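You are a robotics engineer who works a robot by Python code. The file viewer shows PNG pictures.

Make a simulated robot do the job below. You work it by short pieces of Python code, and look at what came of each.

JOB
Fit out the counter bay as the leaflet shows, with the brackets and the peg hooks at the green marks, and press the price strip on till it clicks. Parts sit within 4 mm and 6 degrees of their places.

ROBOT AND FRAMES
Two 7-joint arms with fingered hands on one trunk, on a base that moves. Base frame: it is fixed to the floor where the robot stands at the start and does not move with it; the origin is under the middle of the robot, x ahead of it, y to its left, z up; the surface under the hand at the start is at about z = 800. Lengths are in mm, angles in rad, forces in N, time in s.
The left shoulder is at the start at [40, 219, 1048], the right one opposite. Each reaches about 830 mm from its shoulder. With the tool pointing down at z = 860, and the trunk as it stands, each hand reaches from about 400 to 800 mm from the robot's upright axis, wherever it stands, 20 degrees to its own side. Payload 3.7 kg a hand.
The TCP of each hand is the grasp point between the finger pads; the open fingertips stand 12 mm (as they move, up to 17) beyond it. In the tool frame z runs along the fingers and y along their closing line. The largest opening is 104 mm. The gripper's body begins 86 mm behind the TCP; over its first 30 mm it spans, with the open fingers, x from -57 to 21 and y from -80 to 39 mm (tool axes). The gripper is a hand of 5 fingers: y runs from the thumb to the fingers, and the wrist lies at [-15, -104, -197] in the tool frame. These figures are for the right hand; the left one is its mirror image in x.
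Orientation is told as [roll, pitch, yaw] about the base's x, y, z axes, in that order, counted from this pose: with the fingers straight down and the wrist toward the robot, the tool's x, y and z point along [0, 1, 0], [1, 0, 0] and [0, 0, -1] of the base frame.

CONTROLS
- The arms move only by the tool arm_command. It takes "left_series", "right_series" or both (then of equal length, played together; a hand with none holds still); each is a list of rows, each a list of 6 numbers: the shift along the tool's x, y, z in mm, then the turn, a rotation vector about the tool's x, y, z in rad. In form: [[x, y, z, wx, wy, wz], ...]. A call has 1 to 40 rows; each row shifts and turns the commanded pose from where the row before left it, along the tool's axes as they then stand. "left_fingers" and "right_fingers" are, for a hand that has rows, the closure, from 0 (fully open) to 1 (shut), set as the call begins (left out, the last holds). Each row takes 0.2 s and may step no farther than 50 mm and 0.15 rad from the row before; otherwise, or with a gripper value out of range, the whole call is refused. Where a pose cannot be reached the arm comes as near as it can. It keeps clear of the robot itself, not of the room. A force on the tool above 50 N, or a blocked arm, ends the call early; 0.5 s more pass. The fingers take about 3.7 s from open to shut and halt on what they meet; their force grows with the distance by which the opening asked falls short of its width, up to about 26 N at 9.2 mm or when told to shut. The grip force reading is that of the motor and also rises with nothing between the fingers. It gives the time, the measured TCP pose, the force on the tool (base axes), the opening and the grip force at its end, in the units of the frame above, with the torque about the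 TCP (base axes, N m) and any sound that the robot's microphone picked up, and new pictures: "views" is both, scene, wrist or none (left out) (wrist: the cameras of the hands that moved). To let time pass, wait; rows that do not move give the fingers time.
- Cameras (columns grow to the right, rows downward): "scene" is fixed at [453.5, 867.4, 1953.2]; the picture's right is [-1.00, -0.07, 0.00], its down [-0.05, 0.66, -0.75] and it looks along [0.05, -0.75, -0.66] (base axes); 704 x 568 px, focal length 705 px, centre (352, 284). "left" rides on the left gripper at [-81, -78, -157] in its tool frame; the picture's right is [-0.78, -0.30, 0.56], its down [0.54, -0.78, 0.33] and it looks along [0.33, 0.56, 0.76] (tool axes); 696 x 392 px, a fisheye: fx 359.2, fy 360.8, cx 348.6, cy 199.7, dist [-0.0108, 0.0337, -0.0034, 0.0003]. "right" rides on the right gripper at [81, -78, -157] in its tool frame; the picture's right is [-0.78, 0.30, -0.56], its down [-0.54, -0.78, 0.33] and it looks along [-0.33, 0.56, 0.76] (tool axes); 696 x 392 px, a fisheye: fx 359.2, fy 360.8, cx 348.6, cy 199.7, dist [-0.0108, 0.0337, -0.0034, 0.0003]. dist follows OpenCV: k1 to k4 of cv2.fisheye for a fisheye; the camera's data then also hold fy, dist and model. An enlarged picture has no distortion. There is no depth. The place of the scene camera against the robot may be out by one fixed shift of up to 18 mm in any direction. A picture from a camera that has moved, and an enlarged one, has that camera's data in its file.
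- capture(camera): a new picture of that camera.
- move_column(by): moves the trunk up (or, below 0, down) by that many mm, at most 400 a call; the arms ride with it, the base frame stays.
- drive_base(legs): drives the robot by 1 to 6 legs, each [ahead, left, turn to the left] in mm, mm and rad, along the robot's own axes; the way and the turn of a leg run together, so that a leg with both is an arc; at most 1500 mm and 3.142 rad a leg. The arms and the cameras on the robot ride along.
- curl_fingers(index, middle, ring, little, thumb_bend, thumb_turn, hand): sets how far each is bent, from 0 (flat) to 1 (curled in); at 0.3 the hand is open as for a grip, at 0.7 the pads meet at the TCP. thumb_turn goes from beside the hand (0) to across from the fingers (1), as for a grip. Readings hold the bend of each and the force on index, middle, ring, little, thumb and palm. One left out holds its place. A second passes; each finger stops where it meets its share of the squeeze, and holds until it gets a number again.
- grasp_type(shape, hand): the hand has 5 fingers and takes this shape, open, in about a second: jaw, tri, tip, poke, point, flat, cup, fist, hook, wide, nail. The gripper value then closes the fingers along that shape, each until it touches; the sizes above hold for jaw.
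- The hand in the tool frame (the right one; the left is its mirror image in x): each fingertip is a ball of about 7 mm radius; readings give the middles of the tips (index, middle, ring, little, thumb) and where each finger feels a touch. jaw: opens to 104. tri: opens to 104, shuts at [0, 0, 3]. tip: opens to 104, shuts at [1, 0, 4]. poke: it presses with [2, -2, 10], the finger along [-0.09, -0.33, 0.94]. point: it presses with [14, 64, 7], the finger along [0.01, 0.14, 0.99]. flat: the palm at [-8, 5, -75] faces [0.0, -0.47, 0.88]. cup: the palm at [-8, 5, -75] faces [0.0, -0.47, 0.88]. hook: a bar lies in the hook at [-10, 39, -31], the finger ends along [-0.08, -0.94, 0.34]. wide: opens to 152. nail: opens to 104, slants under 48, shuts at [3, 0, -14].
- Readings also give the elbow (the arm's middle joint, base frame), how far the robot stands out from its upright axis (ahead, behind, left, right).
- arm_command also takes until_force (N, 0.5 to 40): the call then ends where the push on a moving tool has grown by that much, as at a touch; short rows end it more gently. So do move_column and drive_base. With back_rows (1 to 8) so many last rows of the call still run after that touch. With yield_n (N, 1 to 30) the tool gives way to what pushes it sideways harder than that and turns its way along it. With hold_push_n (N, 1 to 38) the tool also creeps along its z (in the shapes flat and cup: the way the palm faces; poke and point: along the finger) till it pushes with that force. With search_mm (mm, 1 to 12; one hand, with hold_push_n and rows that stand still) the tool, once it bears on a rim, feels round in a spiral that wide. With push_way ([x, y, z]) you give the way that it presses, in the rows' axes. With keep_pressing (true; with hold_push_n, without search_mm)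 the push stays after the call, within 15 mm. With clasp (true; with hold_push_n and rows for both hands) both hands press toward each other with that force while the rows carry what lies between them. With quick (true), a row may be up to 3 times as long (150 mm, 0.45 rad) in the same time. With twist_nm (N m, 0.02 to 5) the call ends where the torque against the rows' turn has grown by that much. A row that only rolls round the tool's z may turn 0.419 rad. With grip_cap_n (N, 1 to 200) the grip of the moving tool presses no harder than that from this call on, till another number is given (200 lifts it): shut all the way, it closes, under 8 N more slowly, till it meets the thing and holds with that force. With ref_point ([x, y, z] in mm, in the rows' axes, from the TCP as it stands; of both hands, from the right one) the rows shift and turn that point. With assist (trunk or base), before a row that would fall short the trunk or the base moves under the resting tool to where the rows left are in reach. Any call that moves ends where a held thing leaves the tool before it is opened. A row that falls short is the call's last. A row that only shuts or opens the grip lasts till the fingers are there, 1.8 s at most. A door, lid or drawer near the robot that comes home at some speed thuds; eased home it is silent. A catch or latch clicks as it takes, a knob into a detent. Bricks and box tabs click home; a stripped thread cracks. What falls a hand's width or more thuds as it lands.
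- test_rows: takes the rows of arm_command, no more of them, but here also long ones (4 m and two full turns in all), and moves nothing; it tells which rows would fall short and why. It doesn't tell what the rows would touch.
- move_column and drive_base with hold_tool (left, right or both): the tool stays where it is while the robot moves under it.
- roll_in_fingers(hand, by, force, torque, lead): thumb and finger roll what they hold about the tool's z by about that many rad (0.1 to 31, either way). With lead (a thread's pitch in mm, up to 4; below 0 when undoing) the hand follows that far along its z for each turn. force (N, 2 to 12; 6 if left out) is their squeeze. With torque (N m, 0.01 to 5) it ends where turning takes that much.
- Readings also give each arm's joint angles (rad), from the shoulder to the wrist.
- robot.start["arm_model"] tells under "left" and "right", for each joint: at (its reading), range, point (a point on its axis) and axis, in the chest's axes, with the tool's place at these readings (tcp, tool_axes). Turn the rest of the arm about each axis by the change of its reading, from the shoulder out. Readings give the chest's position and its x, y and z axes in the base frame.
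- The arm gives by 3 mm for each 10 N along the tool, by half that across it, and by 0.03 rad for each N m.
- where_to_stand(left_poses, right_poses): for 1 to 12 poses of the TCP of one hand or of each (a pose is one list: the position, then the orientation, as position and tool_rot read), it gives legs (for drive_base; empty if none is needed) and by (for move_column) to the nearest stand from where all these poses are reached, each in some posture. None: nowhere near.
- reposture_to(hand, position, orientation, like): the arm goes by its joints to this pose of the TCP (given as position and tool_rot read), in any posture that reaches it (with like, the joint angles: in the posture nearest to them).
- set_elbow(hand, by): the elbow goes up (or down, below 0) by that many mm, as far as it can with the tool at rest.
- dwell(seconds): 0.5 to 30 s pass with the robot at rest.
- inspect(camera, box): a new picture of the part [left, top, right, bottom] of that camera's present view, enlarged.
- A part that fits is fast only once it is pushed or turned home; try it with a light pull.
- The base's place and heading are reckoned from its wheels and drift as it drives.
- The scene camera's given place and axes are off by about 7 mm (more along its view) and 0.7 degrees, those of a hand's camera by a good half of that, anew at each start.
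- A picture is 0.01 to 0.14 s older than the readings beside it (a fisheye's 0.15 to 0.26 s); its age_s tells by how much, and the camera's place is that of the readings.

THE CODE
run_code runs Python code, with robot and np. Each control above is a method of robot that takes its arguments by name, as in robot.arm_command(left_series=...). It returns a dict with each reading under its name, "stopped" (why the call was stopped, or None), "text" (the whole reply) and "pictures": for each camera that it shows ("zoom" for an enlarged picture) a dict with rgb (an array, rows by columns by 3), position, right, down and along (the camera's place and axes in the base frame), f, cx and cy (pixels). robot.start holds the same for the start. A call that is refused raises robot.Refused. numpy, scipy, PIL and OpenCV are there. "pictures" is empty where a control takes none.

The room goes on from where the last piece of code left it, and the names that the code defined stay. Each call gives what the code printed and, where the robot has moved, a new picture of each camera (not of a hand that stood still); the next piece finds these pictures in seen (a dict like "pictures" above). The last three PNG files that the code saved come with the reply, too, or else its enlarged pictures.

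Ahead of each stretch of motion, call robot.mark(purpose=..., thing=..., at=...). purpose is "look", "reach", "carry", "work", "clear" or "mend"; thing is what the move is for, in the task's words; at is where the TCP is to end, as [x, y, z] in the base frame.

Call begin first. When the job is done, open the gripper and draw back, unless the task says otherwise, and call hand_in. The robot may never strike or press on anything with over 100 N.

Request:
begin()

```text
The code runs in /workdir/runs/start0.
time_s: 0.0
left_position: [290.9, -38.6, 1297.9]
left_tool_rot: [0.0, 0.0, 0.002]
left_wrist_force: [-1.1, 0.4, -0.3]
left_torque: [-0.01, -0.01, 0.01]
left_width: 103.3
left_finger_force: 0.1
left_shape: jaw
left_bend: [0.3, 0.3, 0.3, 0.3, 0.3, 0.97]
left_finger forces: [0.0, 0.0, 0.1, 0.1, 0.0, 0.0]
left_fingertips: [[-6.1, 58.2, 3.2], [10.9, 59.3, 3.8], [27.6, 60.3, -0.1], [43.4, 57.0, -19.9], [0.0, -58.7, 2.0]]
left_joint angles: [2.651, 0.066, -1.279, 1.178, 1.881, -2.011, 1.248]
left_elbow: [185.5, 219.0, 1330.5]
right_position: [252.4, -343.2, 1201.6]
right_tool_rot: [0.001, -0.001, 0.001]
right_wrist_force: [0.0, -1.2, -0.1]
right_torque: [0.01, 0.01, 0.01]
right_width: 103.7
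right_finger_force: 0.0
right_shape: jaw
right_bend: [0.3, 0.3, 0.3, 0.3, 0.3, 0.97]
right_finger forces: [0.0, 0.0, 0.0, 0.0, 0.1, 0.0]
right_fingertips: [[5.7, 57.2, 3.0], [-10.0, 59.3, 4.4], [-27.9, 58.4, 0.1], [-42.3, 57.1, -19.3], [0.8, -59.6, 2.4]]
right_joint angles: [0.579, 2.19, 0.377, 1.876, 2.246, -1.623, 0.464]
right_elbow: [-48.4, -472.6, 1215.4]
trunk travel left (down, up): [-285.0, 187.0]
robot x, y, heading: [-2.6, -1.5, 0.005]
stands out: [367.0, 406.0, 292.0, 554.0]
chest position: [-0.0, -1.9, 1046.7]
chest axes: [[1.0, 0.0, 0.0007], [0.0, 1.0, 0.0018], [-0.0007, -0.0018, 1.0]]
at 0 s; pictures: scene, right, left
```

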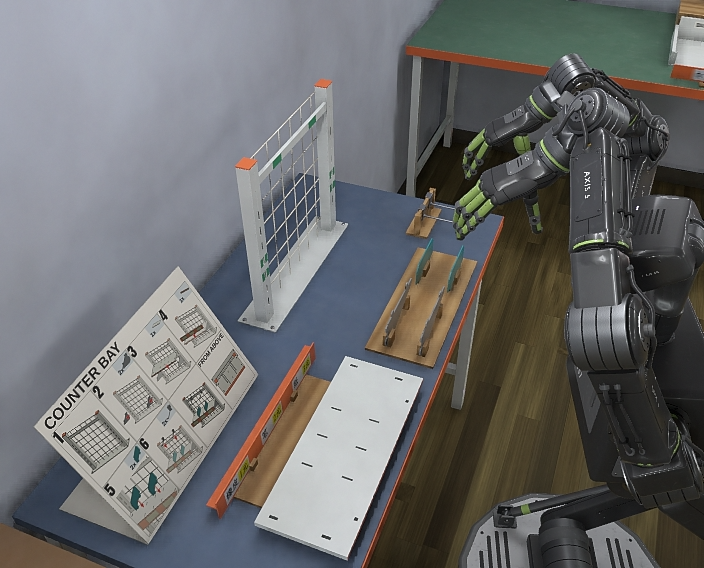

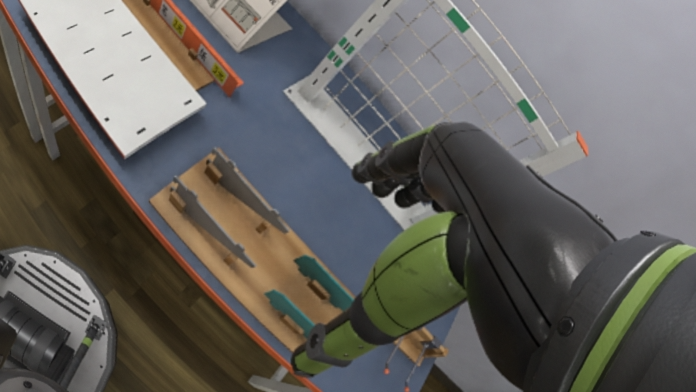

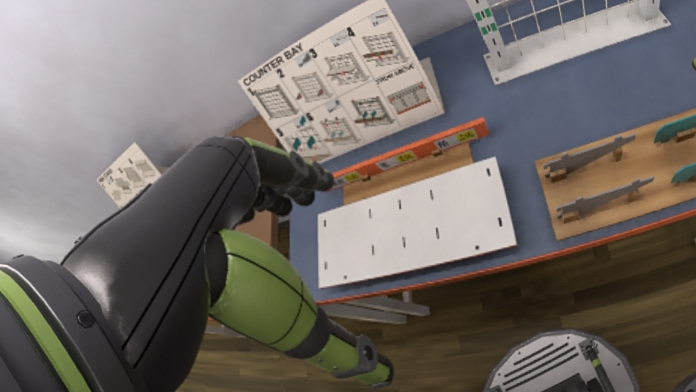

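```python
from PIL import Image
import cv2
def save(p,name,scale=1):
    im=Image.fromarray(p['rgb'] if isinstance(p,dict) else p)
    if scale!=1: im=im.resize((int(im.width*scale),int(im.height*scale)),Image.LANCZOS)
    im.save(name)
r=robot.inspect(camera='scene',box=[20,255,280,555])
print(r['text']); z=r['pictures']['zoom']; print({k:v for k,v in z.items() if k!='rgb'}, z['rgb'].shape)
save(z,'a.png')
print(robot.start.keys())
for k,p in robot.start['pictures'].items(): print(k,{k:v for k,v in p.items() if k!='rgb'})
print(robot.start['arm_model'])
```

```text
1.89 times; it has an f, cx and cy of its own
{'position': array([ 453.5,  867.4, 1953.2]), 'right': array([-0.9976, -0.0694,  0.    ]), 'down': array([-0.0458,  0.6582, -0.7515]), 'along': array([ 0.0521, -0.7496, -0.6598]), 'f': 1334.9, 'cx': 666.5, 'cy': 54.9, 'age_s': 0.131} (568, 704, 3)
dict_keys(['stopped', 'text', 'time_s', 'left_position', 'left_tool_rot', 'left_wrist_force', 'left_torque', 'left_width', 'left_finger_force', 'left_shape', 'left_bend', 'left_finger forces', 'left_fingertips', 'left_joint angles', 'left_elbow', 'right_position', 'right_tool_rot', 'right_wrist_force', 'right_torque', 'right_width', 'right_finger_force', 'right_shape', 'right_bend', 'right_finger forces', 'right_fingertips', 'right_joint angles', 'right_elbow', 'trunk travel left (down, up)', 'robot x, y, heading', 'stands out', 'chest position', 'chest axes', 'pictures', 'arm_model'])
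scene {'position': array([ 453.5,  867.4, 1953.2]), 'right': array([-0.9976, -0.0694,  0.    ]), 'down': array([-0.0458,  0.6582, -0.7515]), 'along': array([ 0.0521, -0.7496, -0.6598]), 'f': 705.1, 'cx': 352.0, 'cy': 284.0, 'age_s': 0.131}
right {'position': array([ 174. , -261.9, 1359.1]), 'right': array([ 0.2962, -0.7764,  0.5563]), 'down': array([-0.7765, -0.535 , -0.3332]), 'along': array([ 0.5563, -0.3333, -0.7612]), 'f': 359.2, 'cx': 348.6, 'cy': 199.7, 'fy': 360.8, 'dist': array([-0.0108,  0.0337, -0.0034,  0.0003]), 'model': 'fisheye', 'age_s': 0.197}
left {'position': array([ 213.6, -120.9, 1454.6]), 'right': array([-0.2946, -0.7758, -0.558 ]), 'down': array([-0.7767,  0.5345, -0.3331]), 'along': array([ 0.5567,  0.3353, -0.7601]), 'f': 359.2, 'cx': 348.6, 'cy': 199.7, 'fy': 360.8, 'dist': array([-0.0108,  0.0337, -0.0034,  0.0003]), 'model': 'fisheye', 'age_s': 0.223}
{'left': {'at': [2.65046, 0.06685, -1.27933, 1.17862, 1.88216, -2.0101, 1.24843], 'range': [[-1.15192, 2.96706], [-0.40143, 2.56563], [-2.56563, 2.56563], [0.03491, 2.51327], [-2.86234, 2.86234], [-2.00713, 2.00713], [-3.00197, 3.00197]], 'point': [[40.7, 152.5, 0.3], [40.7, 221.0, 0.2], [85.6, 227.6, 83.8], [185.7, 223.7, 283.0], [193.7, 152.0, 346.0], [188.5, -18.6, 448.6], [221.6, -18.7, 404.7]], 'axis': [[0.0, -1.0, 0.0018], [-0.8815, 0.0009, 0.4723], [-0.4712, -0.0685, -0.8794], [0.8533, -0.2876, -0.4349], [0.026, 0.8566, -0.5153], [-0.7571, -0.3197, -0.5697], [-0.6019, 0.0022, 0.7986]], 'slides': [False, False, False, False, False, False, False], 'tcp': [293.0, -34.2, 251.4], 'tool_axes': [[-0.0011, 1.0, -0.0035], [1.0, 0.0011, 0.0001], [0.0001, -0.0035, -1.0]]}, 'right': {'at': [0.5798, 2.19109, 0.37699, 1.87553, 2.24589, -1.62385, 0.46478], 'range': [[-1.15192, 2.96706], [-0.40143, 2.56563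], [-2.56563, 2.56563], [0.03491, 2.51327], [-2.86234, 2.86234], [-2.00713, 2.00713], [-3.00197, 3.00197]], 'point': [[40.7, -148.7, 0.8], [40.7, -217.2, 1.0], [10.4, -294.6, 47.4], [-47.9, -470.8, 170.9], [13.6, -442.9, 238.9], [149.2, -353.4, 354.0], [182.3, -353.5, 310.0]], 'axis': [[0.0, -1.0, 0.0018], [-0.837, -0.001, -0.5473], [-0.3181, -0.8129, 0.4879], [-0.7222, 0.5412, 0.4308], [0.6814, 0.4493, 0.5778], [0.3583, -0.8931, 0.2719], [0.6013, -0.0021, -0.7991]], 'slides': [False, False, False, False, False, False, False], 'tcp': [253.5, -339.0, 156.6], 'tool_axes': [[-0.0001, 1.0, -0.0027], [1.0, 0.0001, -0.0007], [-0.0007, -0.0027, -1.0]]}}
at 0 s; pictures: a.png
```

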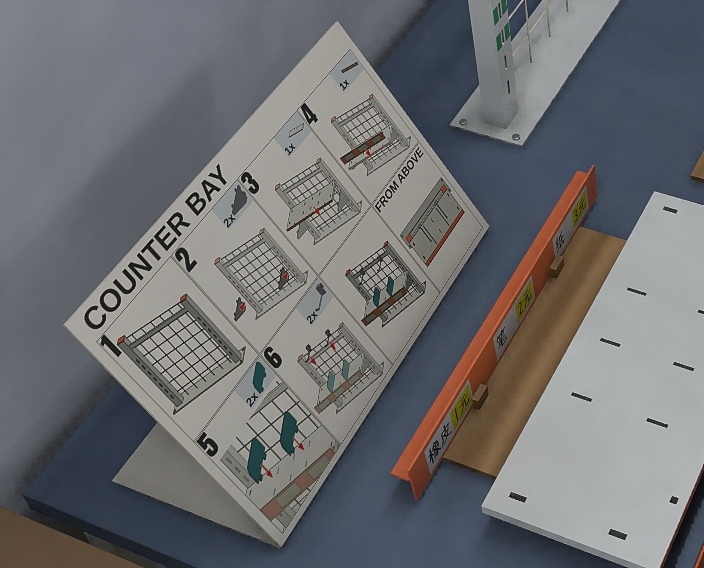

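```python
S0=robot.start['pictures']['scene']
def mosaic(box,k=6):
    l,t,r_,b=box
    W=int((r_-l)*k);H=int((b-t)*k)
    out=np.zeros((H,W,3),np.uint8)
    sw,sh=704/6,568/6
    x=l
    while x<r_:
        y=t
        while y<b:
            x0=min(x,704-sw);y0=min(y,568-sh)
            z=robot.inspect(camera='scene',box=[x0,y0,x0+sw,y0+sh])['pictures']['zoom']
            s=z['f']/S0['f']
            # out px -> scene px -> zoom px
            M=np.array([[s/k,0,(l-S0['cx'])*s+z['cx']],[0,s/k,(t-S0['cy'])*s+z['cy']]])
            w=cv2.warpAffine(z['rgb'],M,(W,H),flags=cv2.INTER_LINEAR|cv2.WARP_INVERSE_MAP)
            m=cv2.warpAffine(np.full(z['rgb'].shape[:2],255,np.uint8),M,(W,H),flags=cv2.INTER_LINEAR|cv2.WARP_INVERSE_MAP)
            out[m==255]=w[m==255]
            y+=sh-3
        x+=sw-3
    return out
box=[25,255,270,550]
m=mosaic(box)
src=(np.array([[34.5,426.3],[179,266],[258,375],[148,543.5]])-box[:2])*6
W,H=1800,1100
M=cv2.getPerspectiveTransform(src.astype(np.float32),np.array([[0,0],[W,0],[W,H],[0,H]],np.float32))
leaf=cv2.warpPerspective(m,M,(W,H),flags=cv2.INTER_CUBIC)
save(leaf,'a.png')
```

```text
at 0 s; pictures: a.png
```

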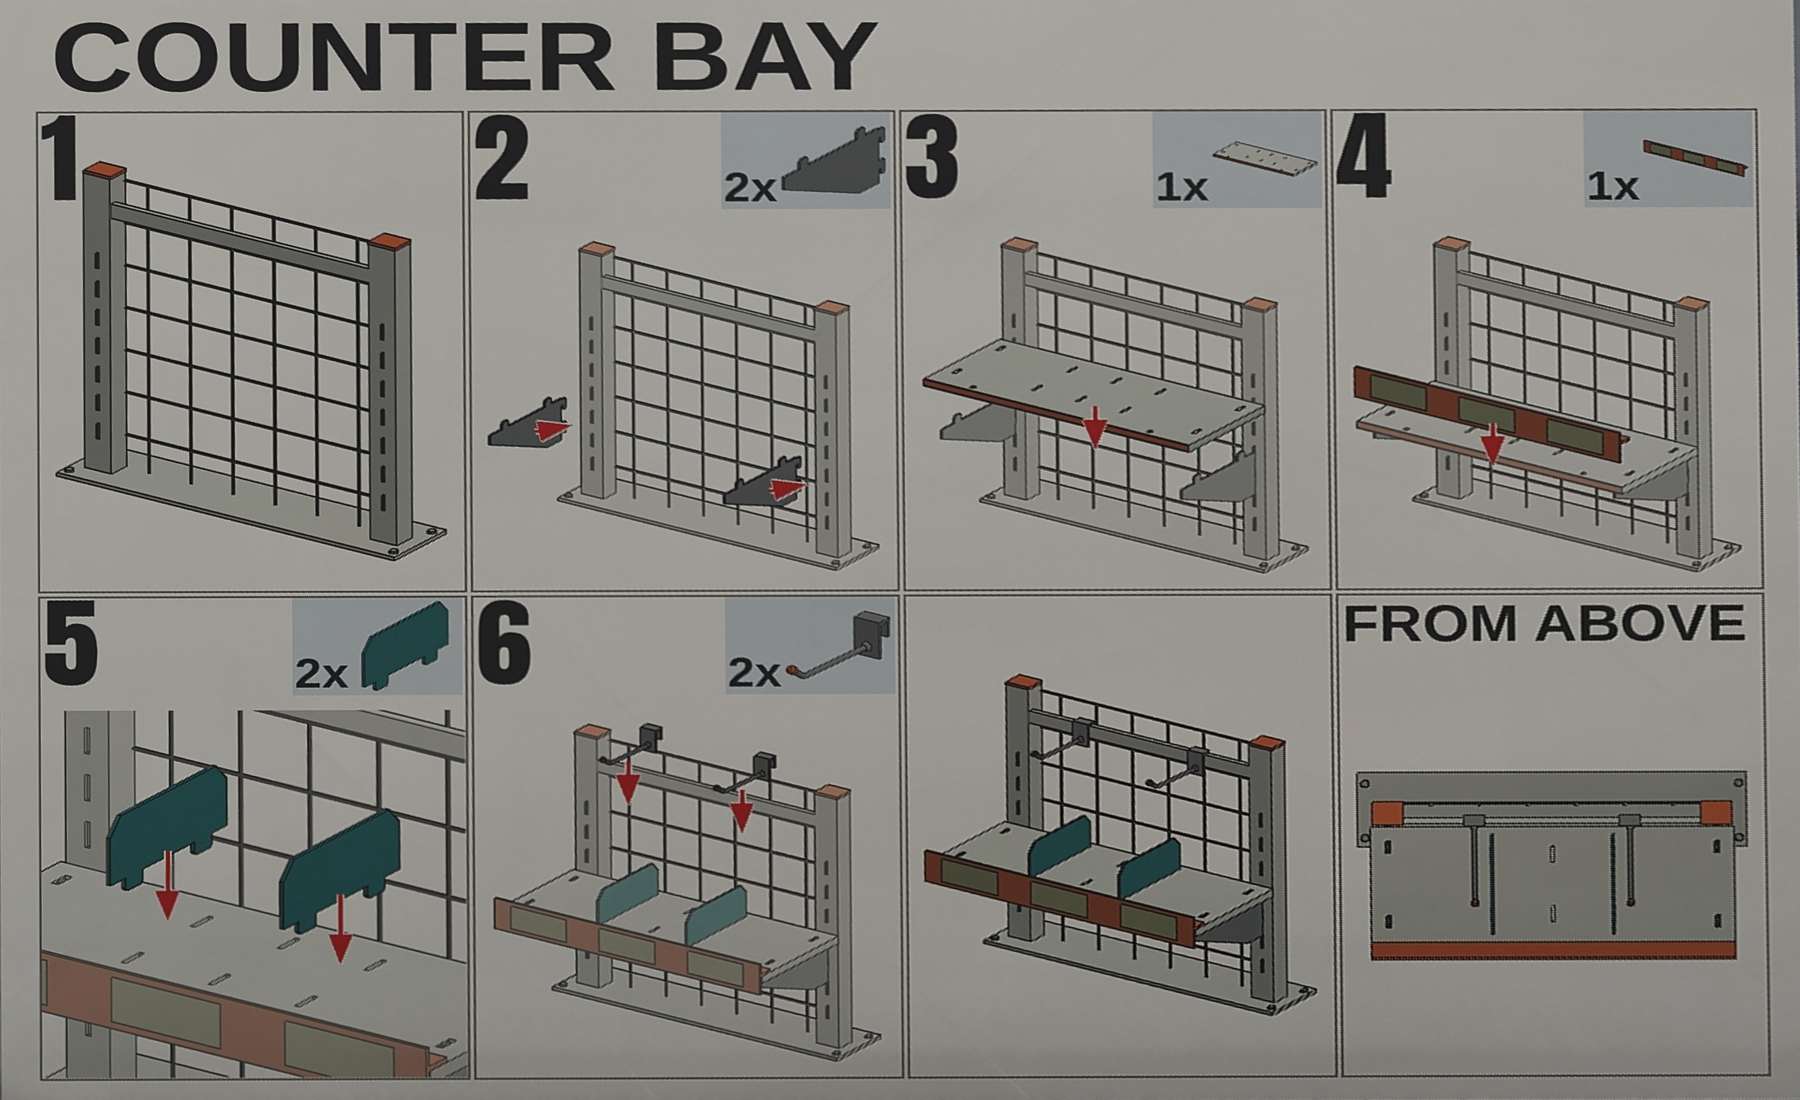

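```python
mA=mosaic([225,70,365,340]); save(mA,'a.png')
mB=mosaic([355,175,495,375]); save(mB,'b.png')
mC=mosaic([195,330,435,565]); save(mC,'c.png')
```

```text
at 0 s; pictures: a.png, b.png, c.png
```

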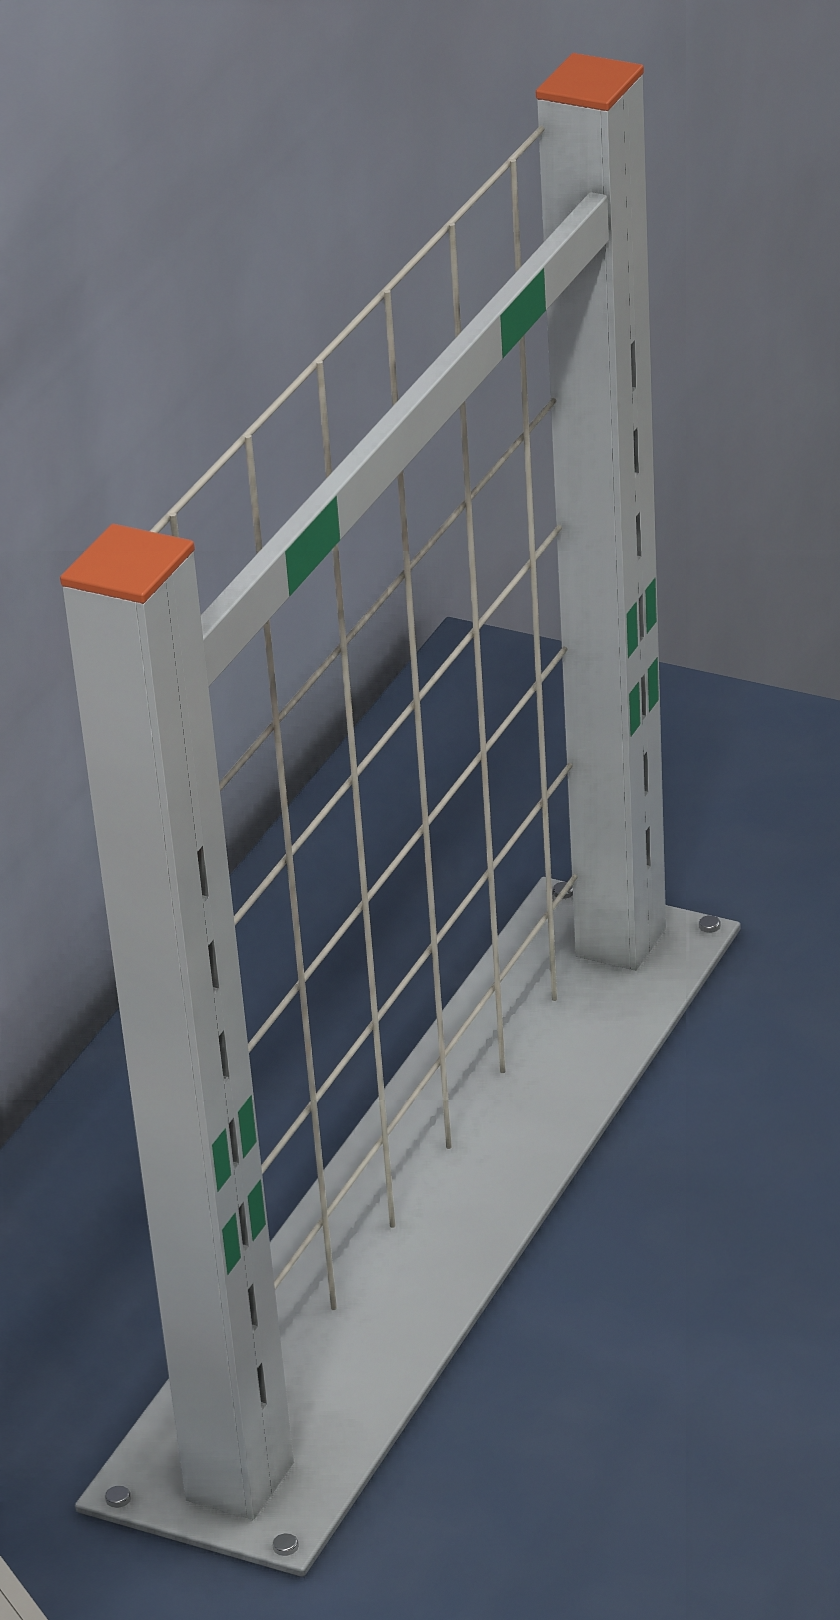

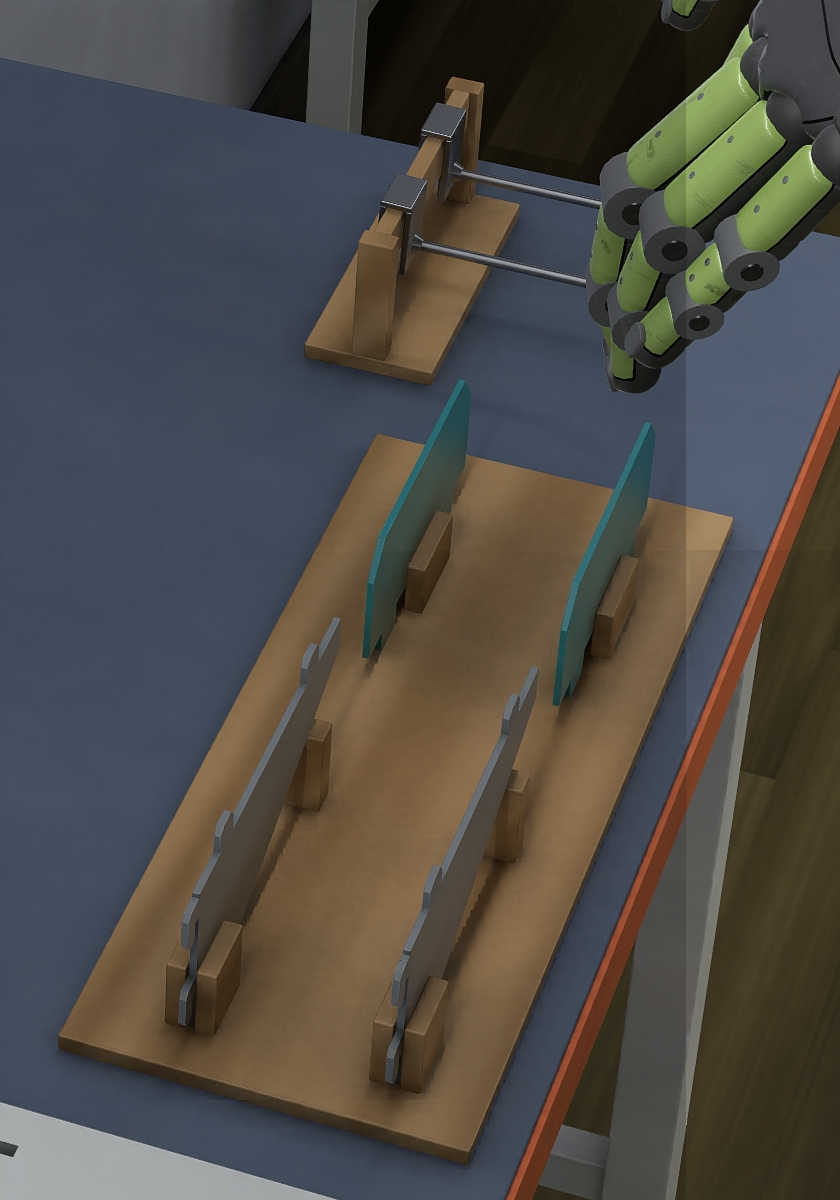

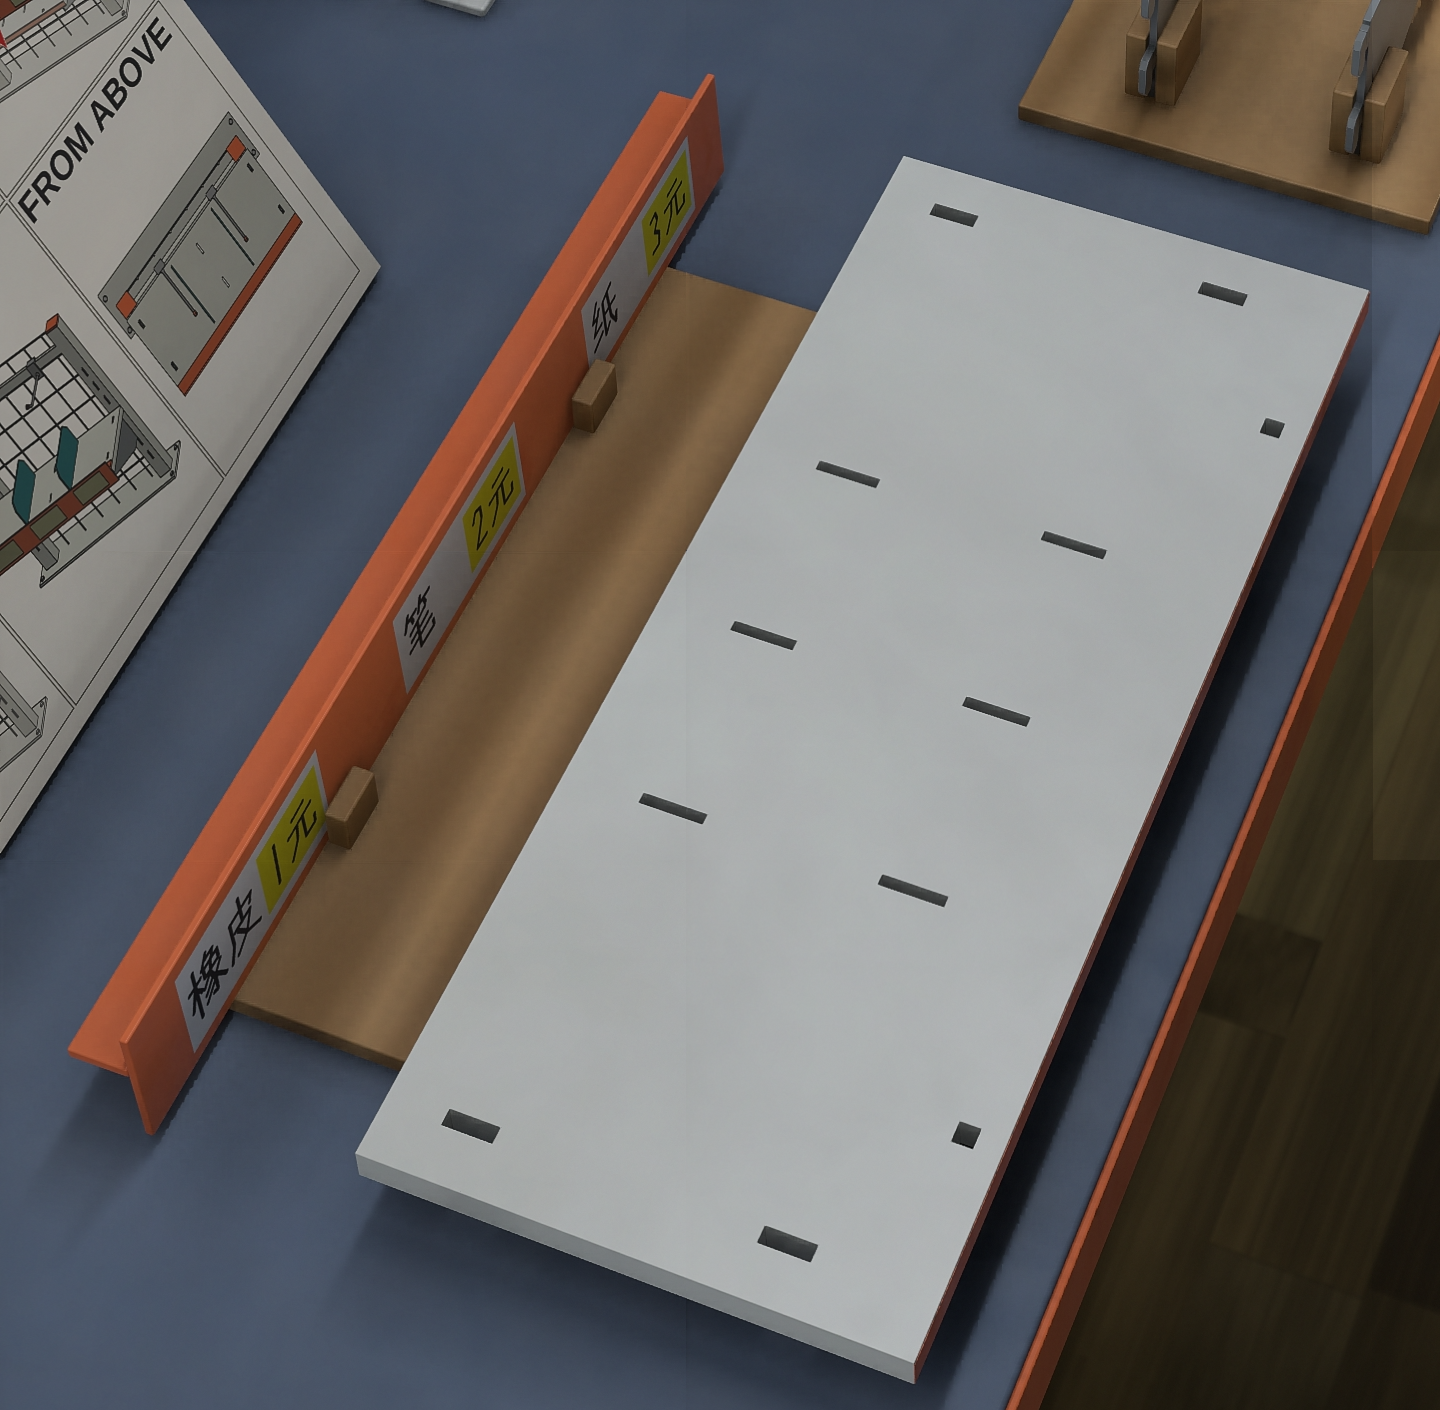

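```python
def zoom(cam,box,name=None):
    z=robot.inspect(camera=cam,box=[float(v) for v in box])['pictures']['zoom']
    if name: save(z,name)
    return z
zL1=zoom('left',[520,110,696,250],'a.png')
zR1=zoom('right',[140,135,320,290],'b.png')
zR2=zoom('right',[350,310,470,392],'c.png')
for z in (zL1,zR1,zR2): print({k:v for k,v in z.items() if k!='rgb'}, z['rgb'].shape)
```

```text
{'position': array([ 213.6, -120.9, 1454.6]), 'right': array([-0.2946, -0.7758, -0.558 ]), 'down': array([-0.7767,  0.5345, -0.3331]), 'along': array([ 0.5567,  0.3353, -0.7601]), 'f': 749.3, 'cx': -388.2, 'cy': 410.6, 'age_s': 0.223} (696, 696, 3)
{'position': array([ 174. , -261.9, 1359.1]), 'right': array([ 0.2962, -0.7764,  0.5563]), 'down': array([-0.7765, -0.535 , -0.3332]), 'along': array([ 0.5563, -0.3333, -0.7612]), 'f': 1175.7, 'cx': 789.9, 'cy': 298.2, 'age_s': 0.197} (696, 696, 3)
{'position': array([ 174. , -261.9, 1359.1]), 'right': array([ 0.2962, -0.7764,  0.5563]), 'down': array([-0.7765, -0.535 , -0.3332]), 'along': array([ 0.5563, -0.3333, -0.7612]), 'f': 1798.9, 'cx': -7.4, 'cy': -490.8, 'age_s': 0.197} (696, 696, 3)
at 0 s; pictures: a.png, b.png, c.png
```

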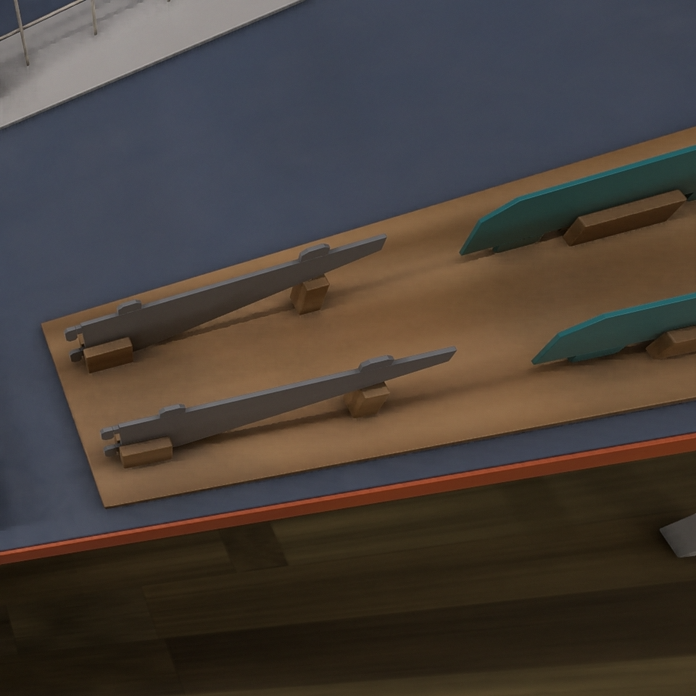

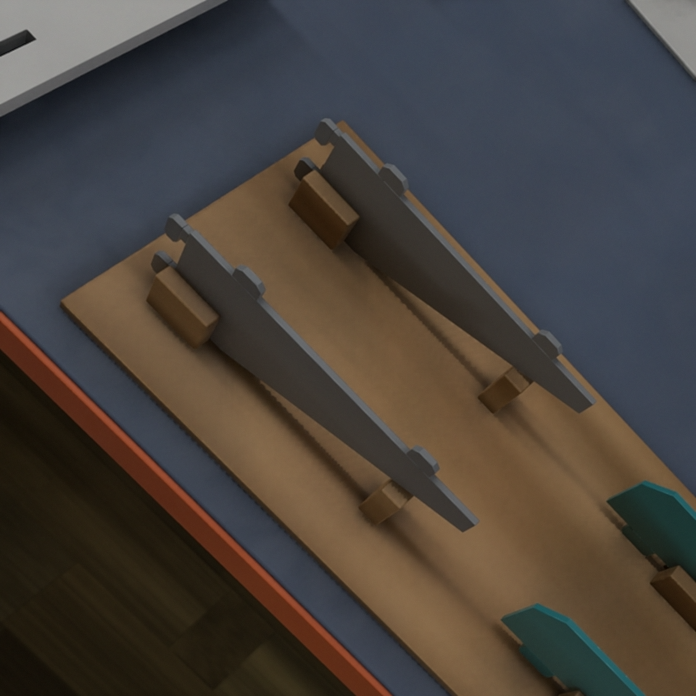

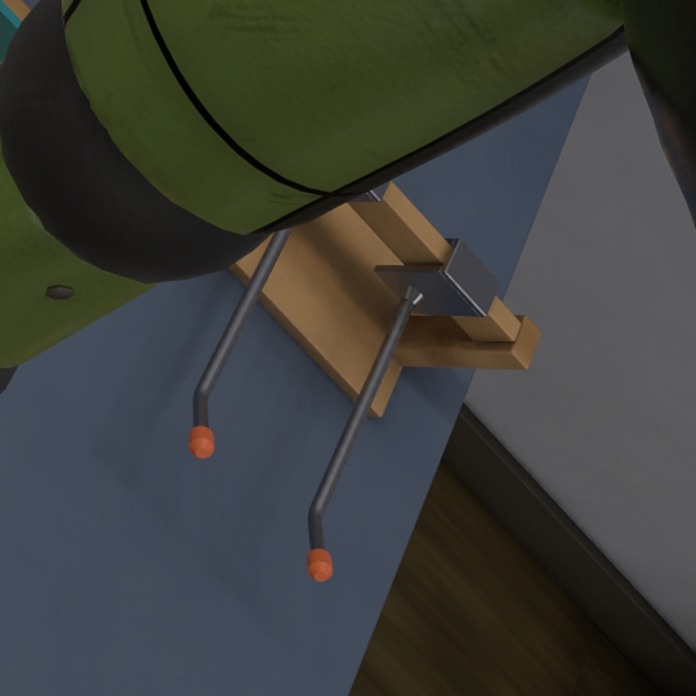

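```python
from scipy.spatial.transform import Rotation as Rot
from scipy.optimize import least_squares
from PIL import ImageDraw
np.set_printoptions(precision=3,suppress=True,linewidth=160)
A=np.array
R0=A([[0,1,0],[1,0,0],[0,0,-1.]]).T
def rpy2R(r): return Rot.from_euler('xyz',r).as_matrix()@R0
def R2rpy(R): return Rot.from_matrix(R@R0.T).as_euler('xyz')
def unit(v): v=A(v,float); return v/np.linalg.norm(v)
def camR(p):
    M=np.stack([p['right'],p['down'],p['along']],1); u,s,vt=np.linalg.svd(M); return u@vt
def proj(p,X):
    X=A(X,float); c=(X-p['position'])@camR(p)
    if p.get('model')=='fisheye':
        r=np.hypot(c[...,0],c[...,1]); th=np.arctan2(r,c[...,2]); k=p['dist']
        td=th*(1+k[0]*th**2+k[1]*th**4+k[2]*th**6+k[3]*th**8)
        return np.stack([p['cx']+p['f']*td*c[...,0]/r,p['cy']+p['fy']*td*c[...,1]/r],-1)
    return np.stack([p['cx']+p['f']*c[...,0]/c[...,2],p['cy']+p['f']*c[...,1]/c[...,2]],-1)
def ray(p,uv):
    return camR(p)@unit([(uv[0]-p['cx'])/p['f'],(uv[1]-p['cy'])/p['f'],1])
def hit(p,uv,z):
    d=ray(p,uv); return p['position']+d*(z-p['position'][2])/d[2]
def hitp(p,uv,P,n):
    d=ray(p,uv); return p['position']+d*np.dot(A(P)-p['position'],n)/np.dot(d,n)
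def tri(obs):
    M=np.zeros((3,3));b=np.zeros(3)
    for p,uv in obs:
        d=ray(p,uv);Q=np.eye(3)-np.outer(d,d);M+=Q;b+=Q@p['position']
    X=np.linalg.solve(M,b)
    return X,[round(float(np.linalg.norm(np.cross(X-p['position'],ray(p,uv)))),2) for p,uv in obs]
last=dict(robot.start)
def pose(h): return A(last[h+'_position'],float),rpy2R(last[h+'_tool_rot'])
V={}
def view(cam,T,half,name=None,key=None,N=900,up=(0,0,1),tiles=1):
    """upright virtual view of camera cam on point T, half = half-width in mm at T"""
    p=robot.capture(camera=cam)['pictures'][cam]
    T=A(T,float); a=unit(T-p['position']); dist=np.linalg.norm(T-p['position'])
    r=unit(np.cross(a,up)); d=np.cross(a,r)
    v=dict(position=p['position'].copy(),right=r,down=d,along=a,f=N/2*dist/half,cx=N/2,cy=N/2,cam=cam)
    out=np.zeros((N,N,3),np.uint8)
    Hh,Ww=p['rgb'].shape[:2]
    for i in range(tiles):
      for j in range(tiles):
        pts=[T+r*half*(-1+2*(i+s)/tiles)+d*half*(-1+2*(j+t)/tiles) for s in (0,.5,1) for t in (0,.5,1)]
        uv=proj(p,pts); lo=np.maximum(uv.min(0),0); hi=np.minimum(uv.max(0),[Ww,Hh])
        if np.any(hi-lo<8): continue
        z=zoom(cam,[lo[0],lo[1],hi[0],hi[1]])
        # continuous pixel coords (pixel centre = index+0.5)
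        Kz=A([[z['f'],0,z['cx']-.5],[0,z['f'],z['cy']-.5],[0,0,1]]);Kv=A([[v['f'],0,v['cx']-.5],[0,v['f'],v['cy']-.5],[0,0,1]])
        Hm=Kz@camR(z).T@camR(v)@np.linalg.inv(Kv)
        w=cv2.warpPerspective(z['rgb'],Hm,(N,N),flags=cv2.INTER_CUBIC|cv2.WARP_INVERSE_MAP)
        m=cv2.warpPerspective(np.full(z['rgb'].shape[:2],255,np.uint8),Hm,(N,N),flags=cv2.INTER_LINEAR|cv2.WARP_INVERSE_MAP)
        m=cv2.erode(m,np.ones((5,5)))
        out[m==255]=w[m==255]
    v['rgb']=out
    v['camR']=camR(p)
    if cam!='scene': v['tool']=pose(cam)
    v['base']=A(last['robot x, y, heading'])
    if name: show(v,name)
    if key: V[key]=v
    return v
def show(v,name,pts=None,gamma=0.75,lines=None):
    im=Image.fromarray((255*(v['rgb']/255.)**gamma).astype(np.uint8)); d=ImageDraw.Draw(im)
    if pts is not None:
        for P in pts:
            u=proj(v,P); d.line([u[0]-5,u[1],u[0]+5,u[1]],fill=(255,0,0)); d.line([u[0],u[1]-5,u[0],u[1]+5],fill=(255,0,0))
    if lines is not None:
        for L in lines:
            u=proj(v,L)-.5; d.line([tuple(x) for x in u],fill=(255,255,0))
    im.save(name)
def sc(box,uv): return (box[0]+uv[0]/6,box[1]+uv[1]/6)
bA=(225,70);bB=(355,175);bC=(195,330)
for n,b,uv,z in [('baseFL',bA,(303,1572),804),('baseFR',bA,(741,924),804),('baseBL',bA,(76,1505),804),('board',bB,(59,1037),806),('board',bB,(469,1152),806),('board',bB,(733,518),806),('board',bB,(378,435),806),('shelf',bC,(904,156),840),('shelf',bC,(1368,291),840),('shelf',bC,(914,1363),840),('shelf',bC,(356,1154),840)]:
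    print(n,hit(S0,sc(b,uv),z))
```

```text
baseFL [ 707.672 -259.744  804.   ]
baseFR [ 571.102 -685.775  804.   ]
baseBL [ 801.187 -289.947  804.   ]
board [ 500.509 -222.259  806.   ]
board [ 349.089 -175.393  806.   ]
board [ 230.623 -545.982  806.   ]
board [ 381.66 -592.64  806.  ]
shelf [ 538.76  -163.096  840.   ]
shelf [ 373.778 -111.002  840.   ]
shelf [501.482 288.879 840.   ]
shelf [666.479 236.914 840.   ]
at 0 s; pictures: none, as the robot has not moved
```

```python
view('right',[725,-290,980],220,'a.png','R0_postL',tiles=2)
view('left',[680,-450,900],280,'b.png','L0_bay',tiles=2)
view('right',[660,-500,1150],230,'c.png','R0_bar',tiles=2)
```

```text
at 0 s; pictures: a.png, b.png, c.png
```

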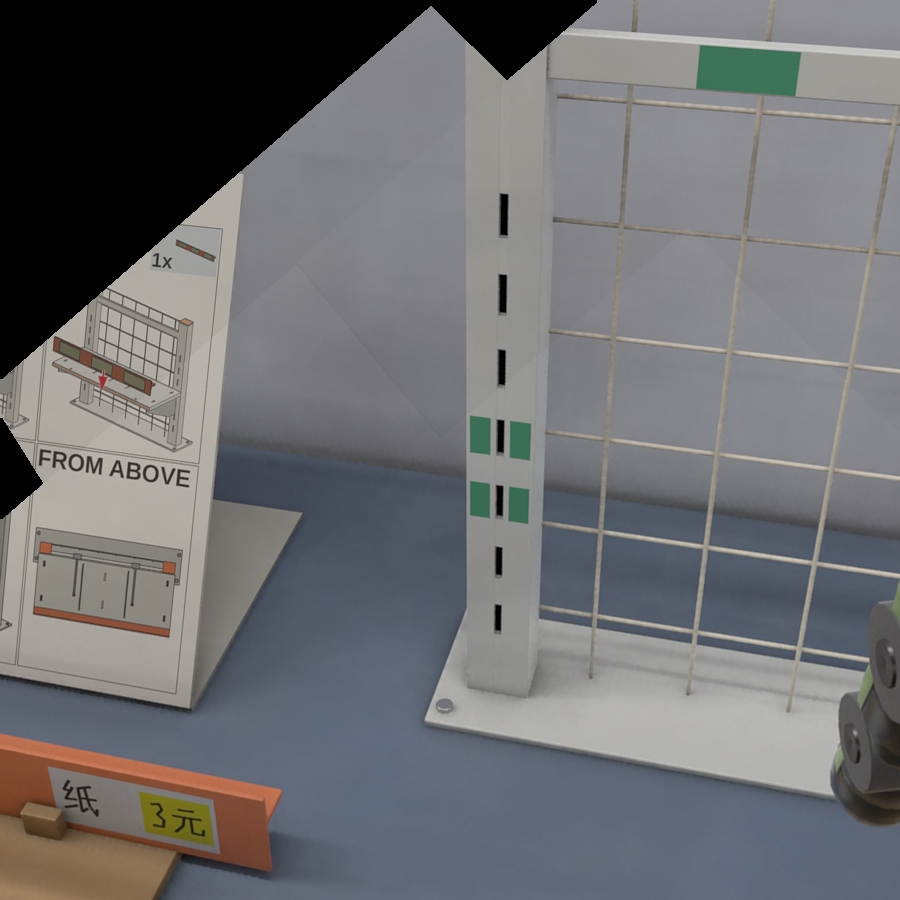

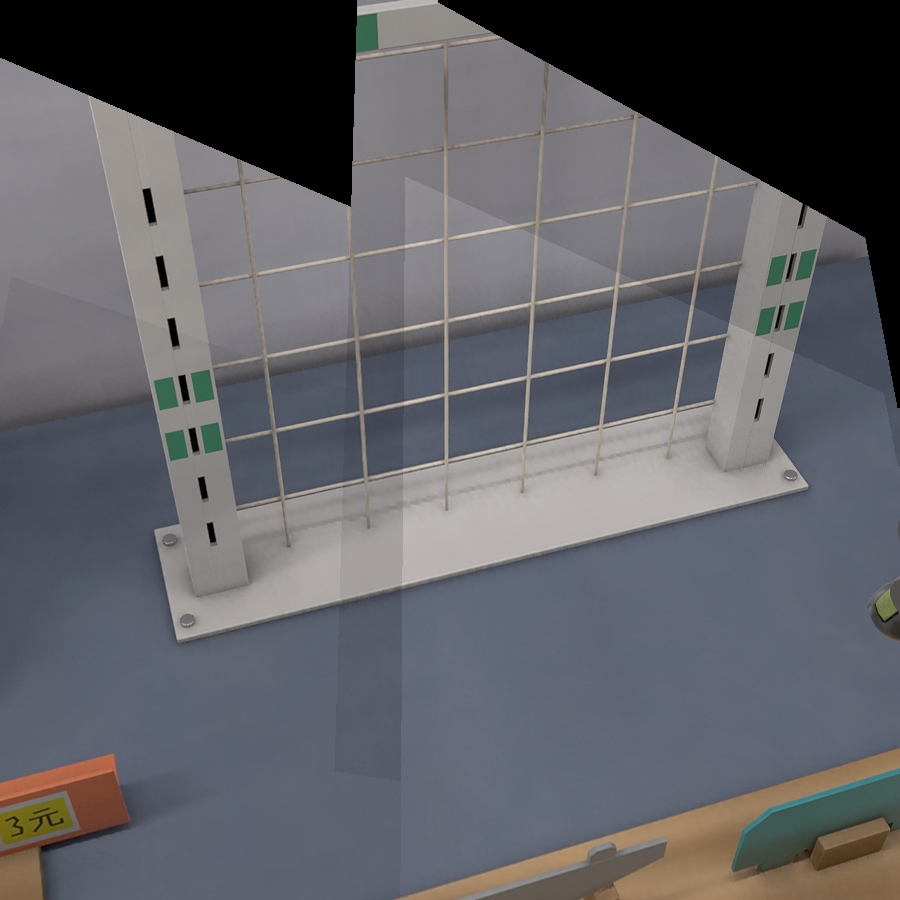

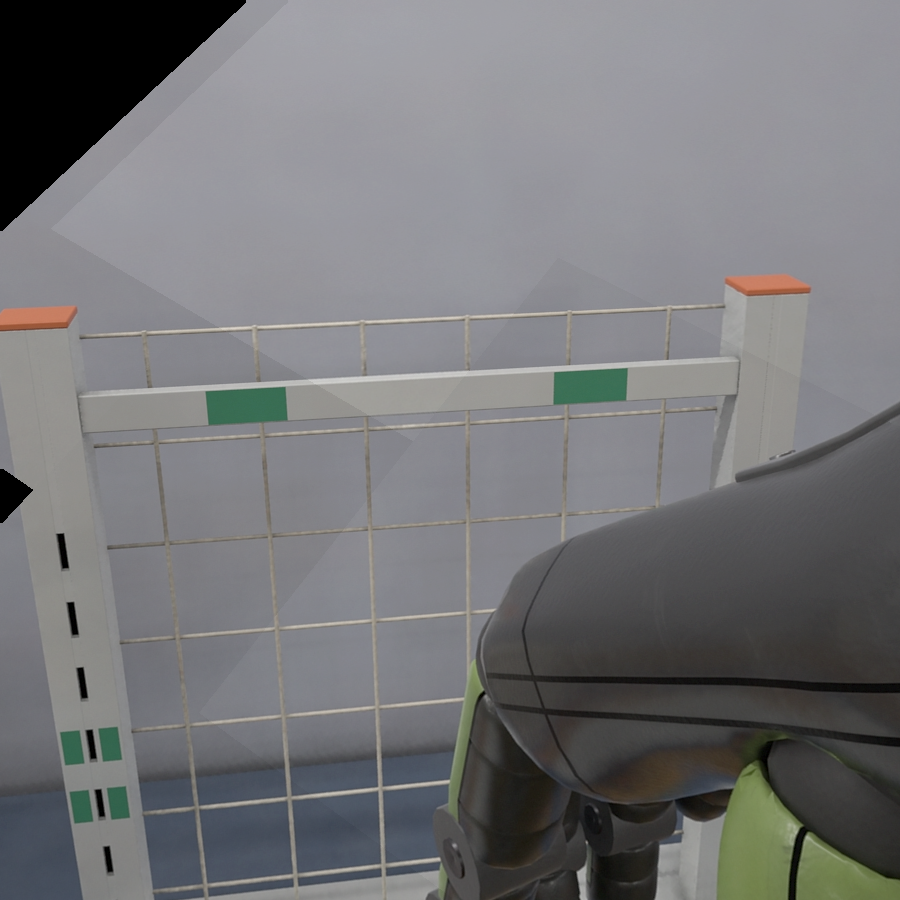

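```python
view('left',[530,50,840],260,'a.png','L0_shelf',tiles=2,N=1200)
view('right',[520,30,840],220,'b.png','R0_shelf',tiles=2,N=1200)
view('right',[375,-370,830],210,'c.png','R0_tray',tiles=2,N=1200)
```

```text
at 0 s; pictures: a.png, b.png, c.png
```

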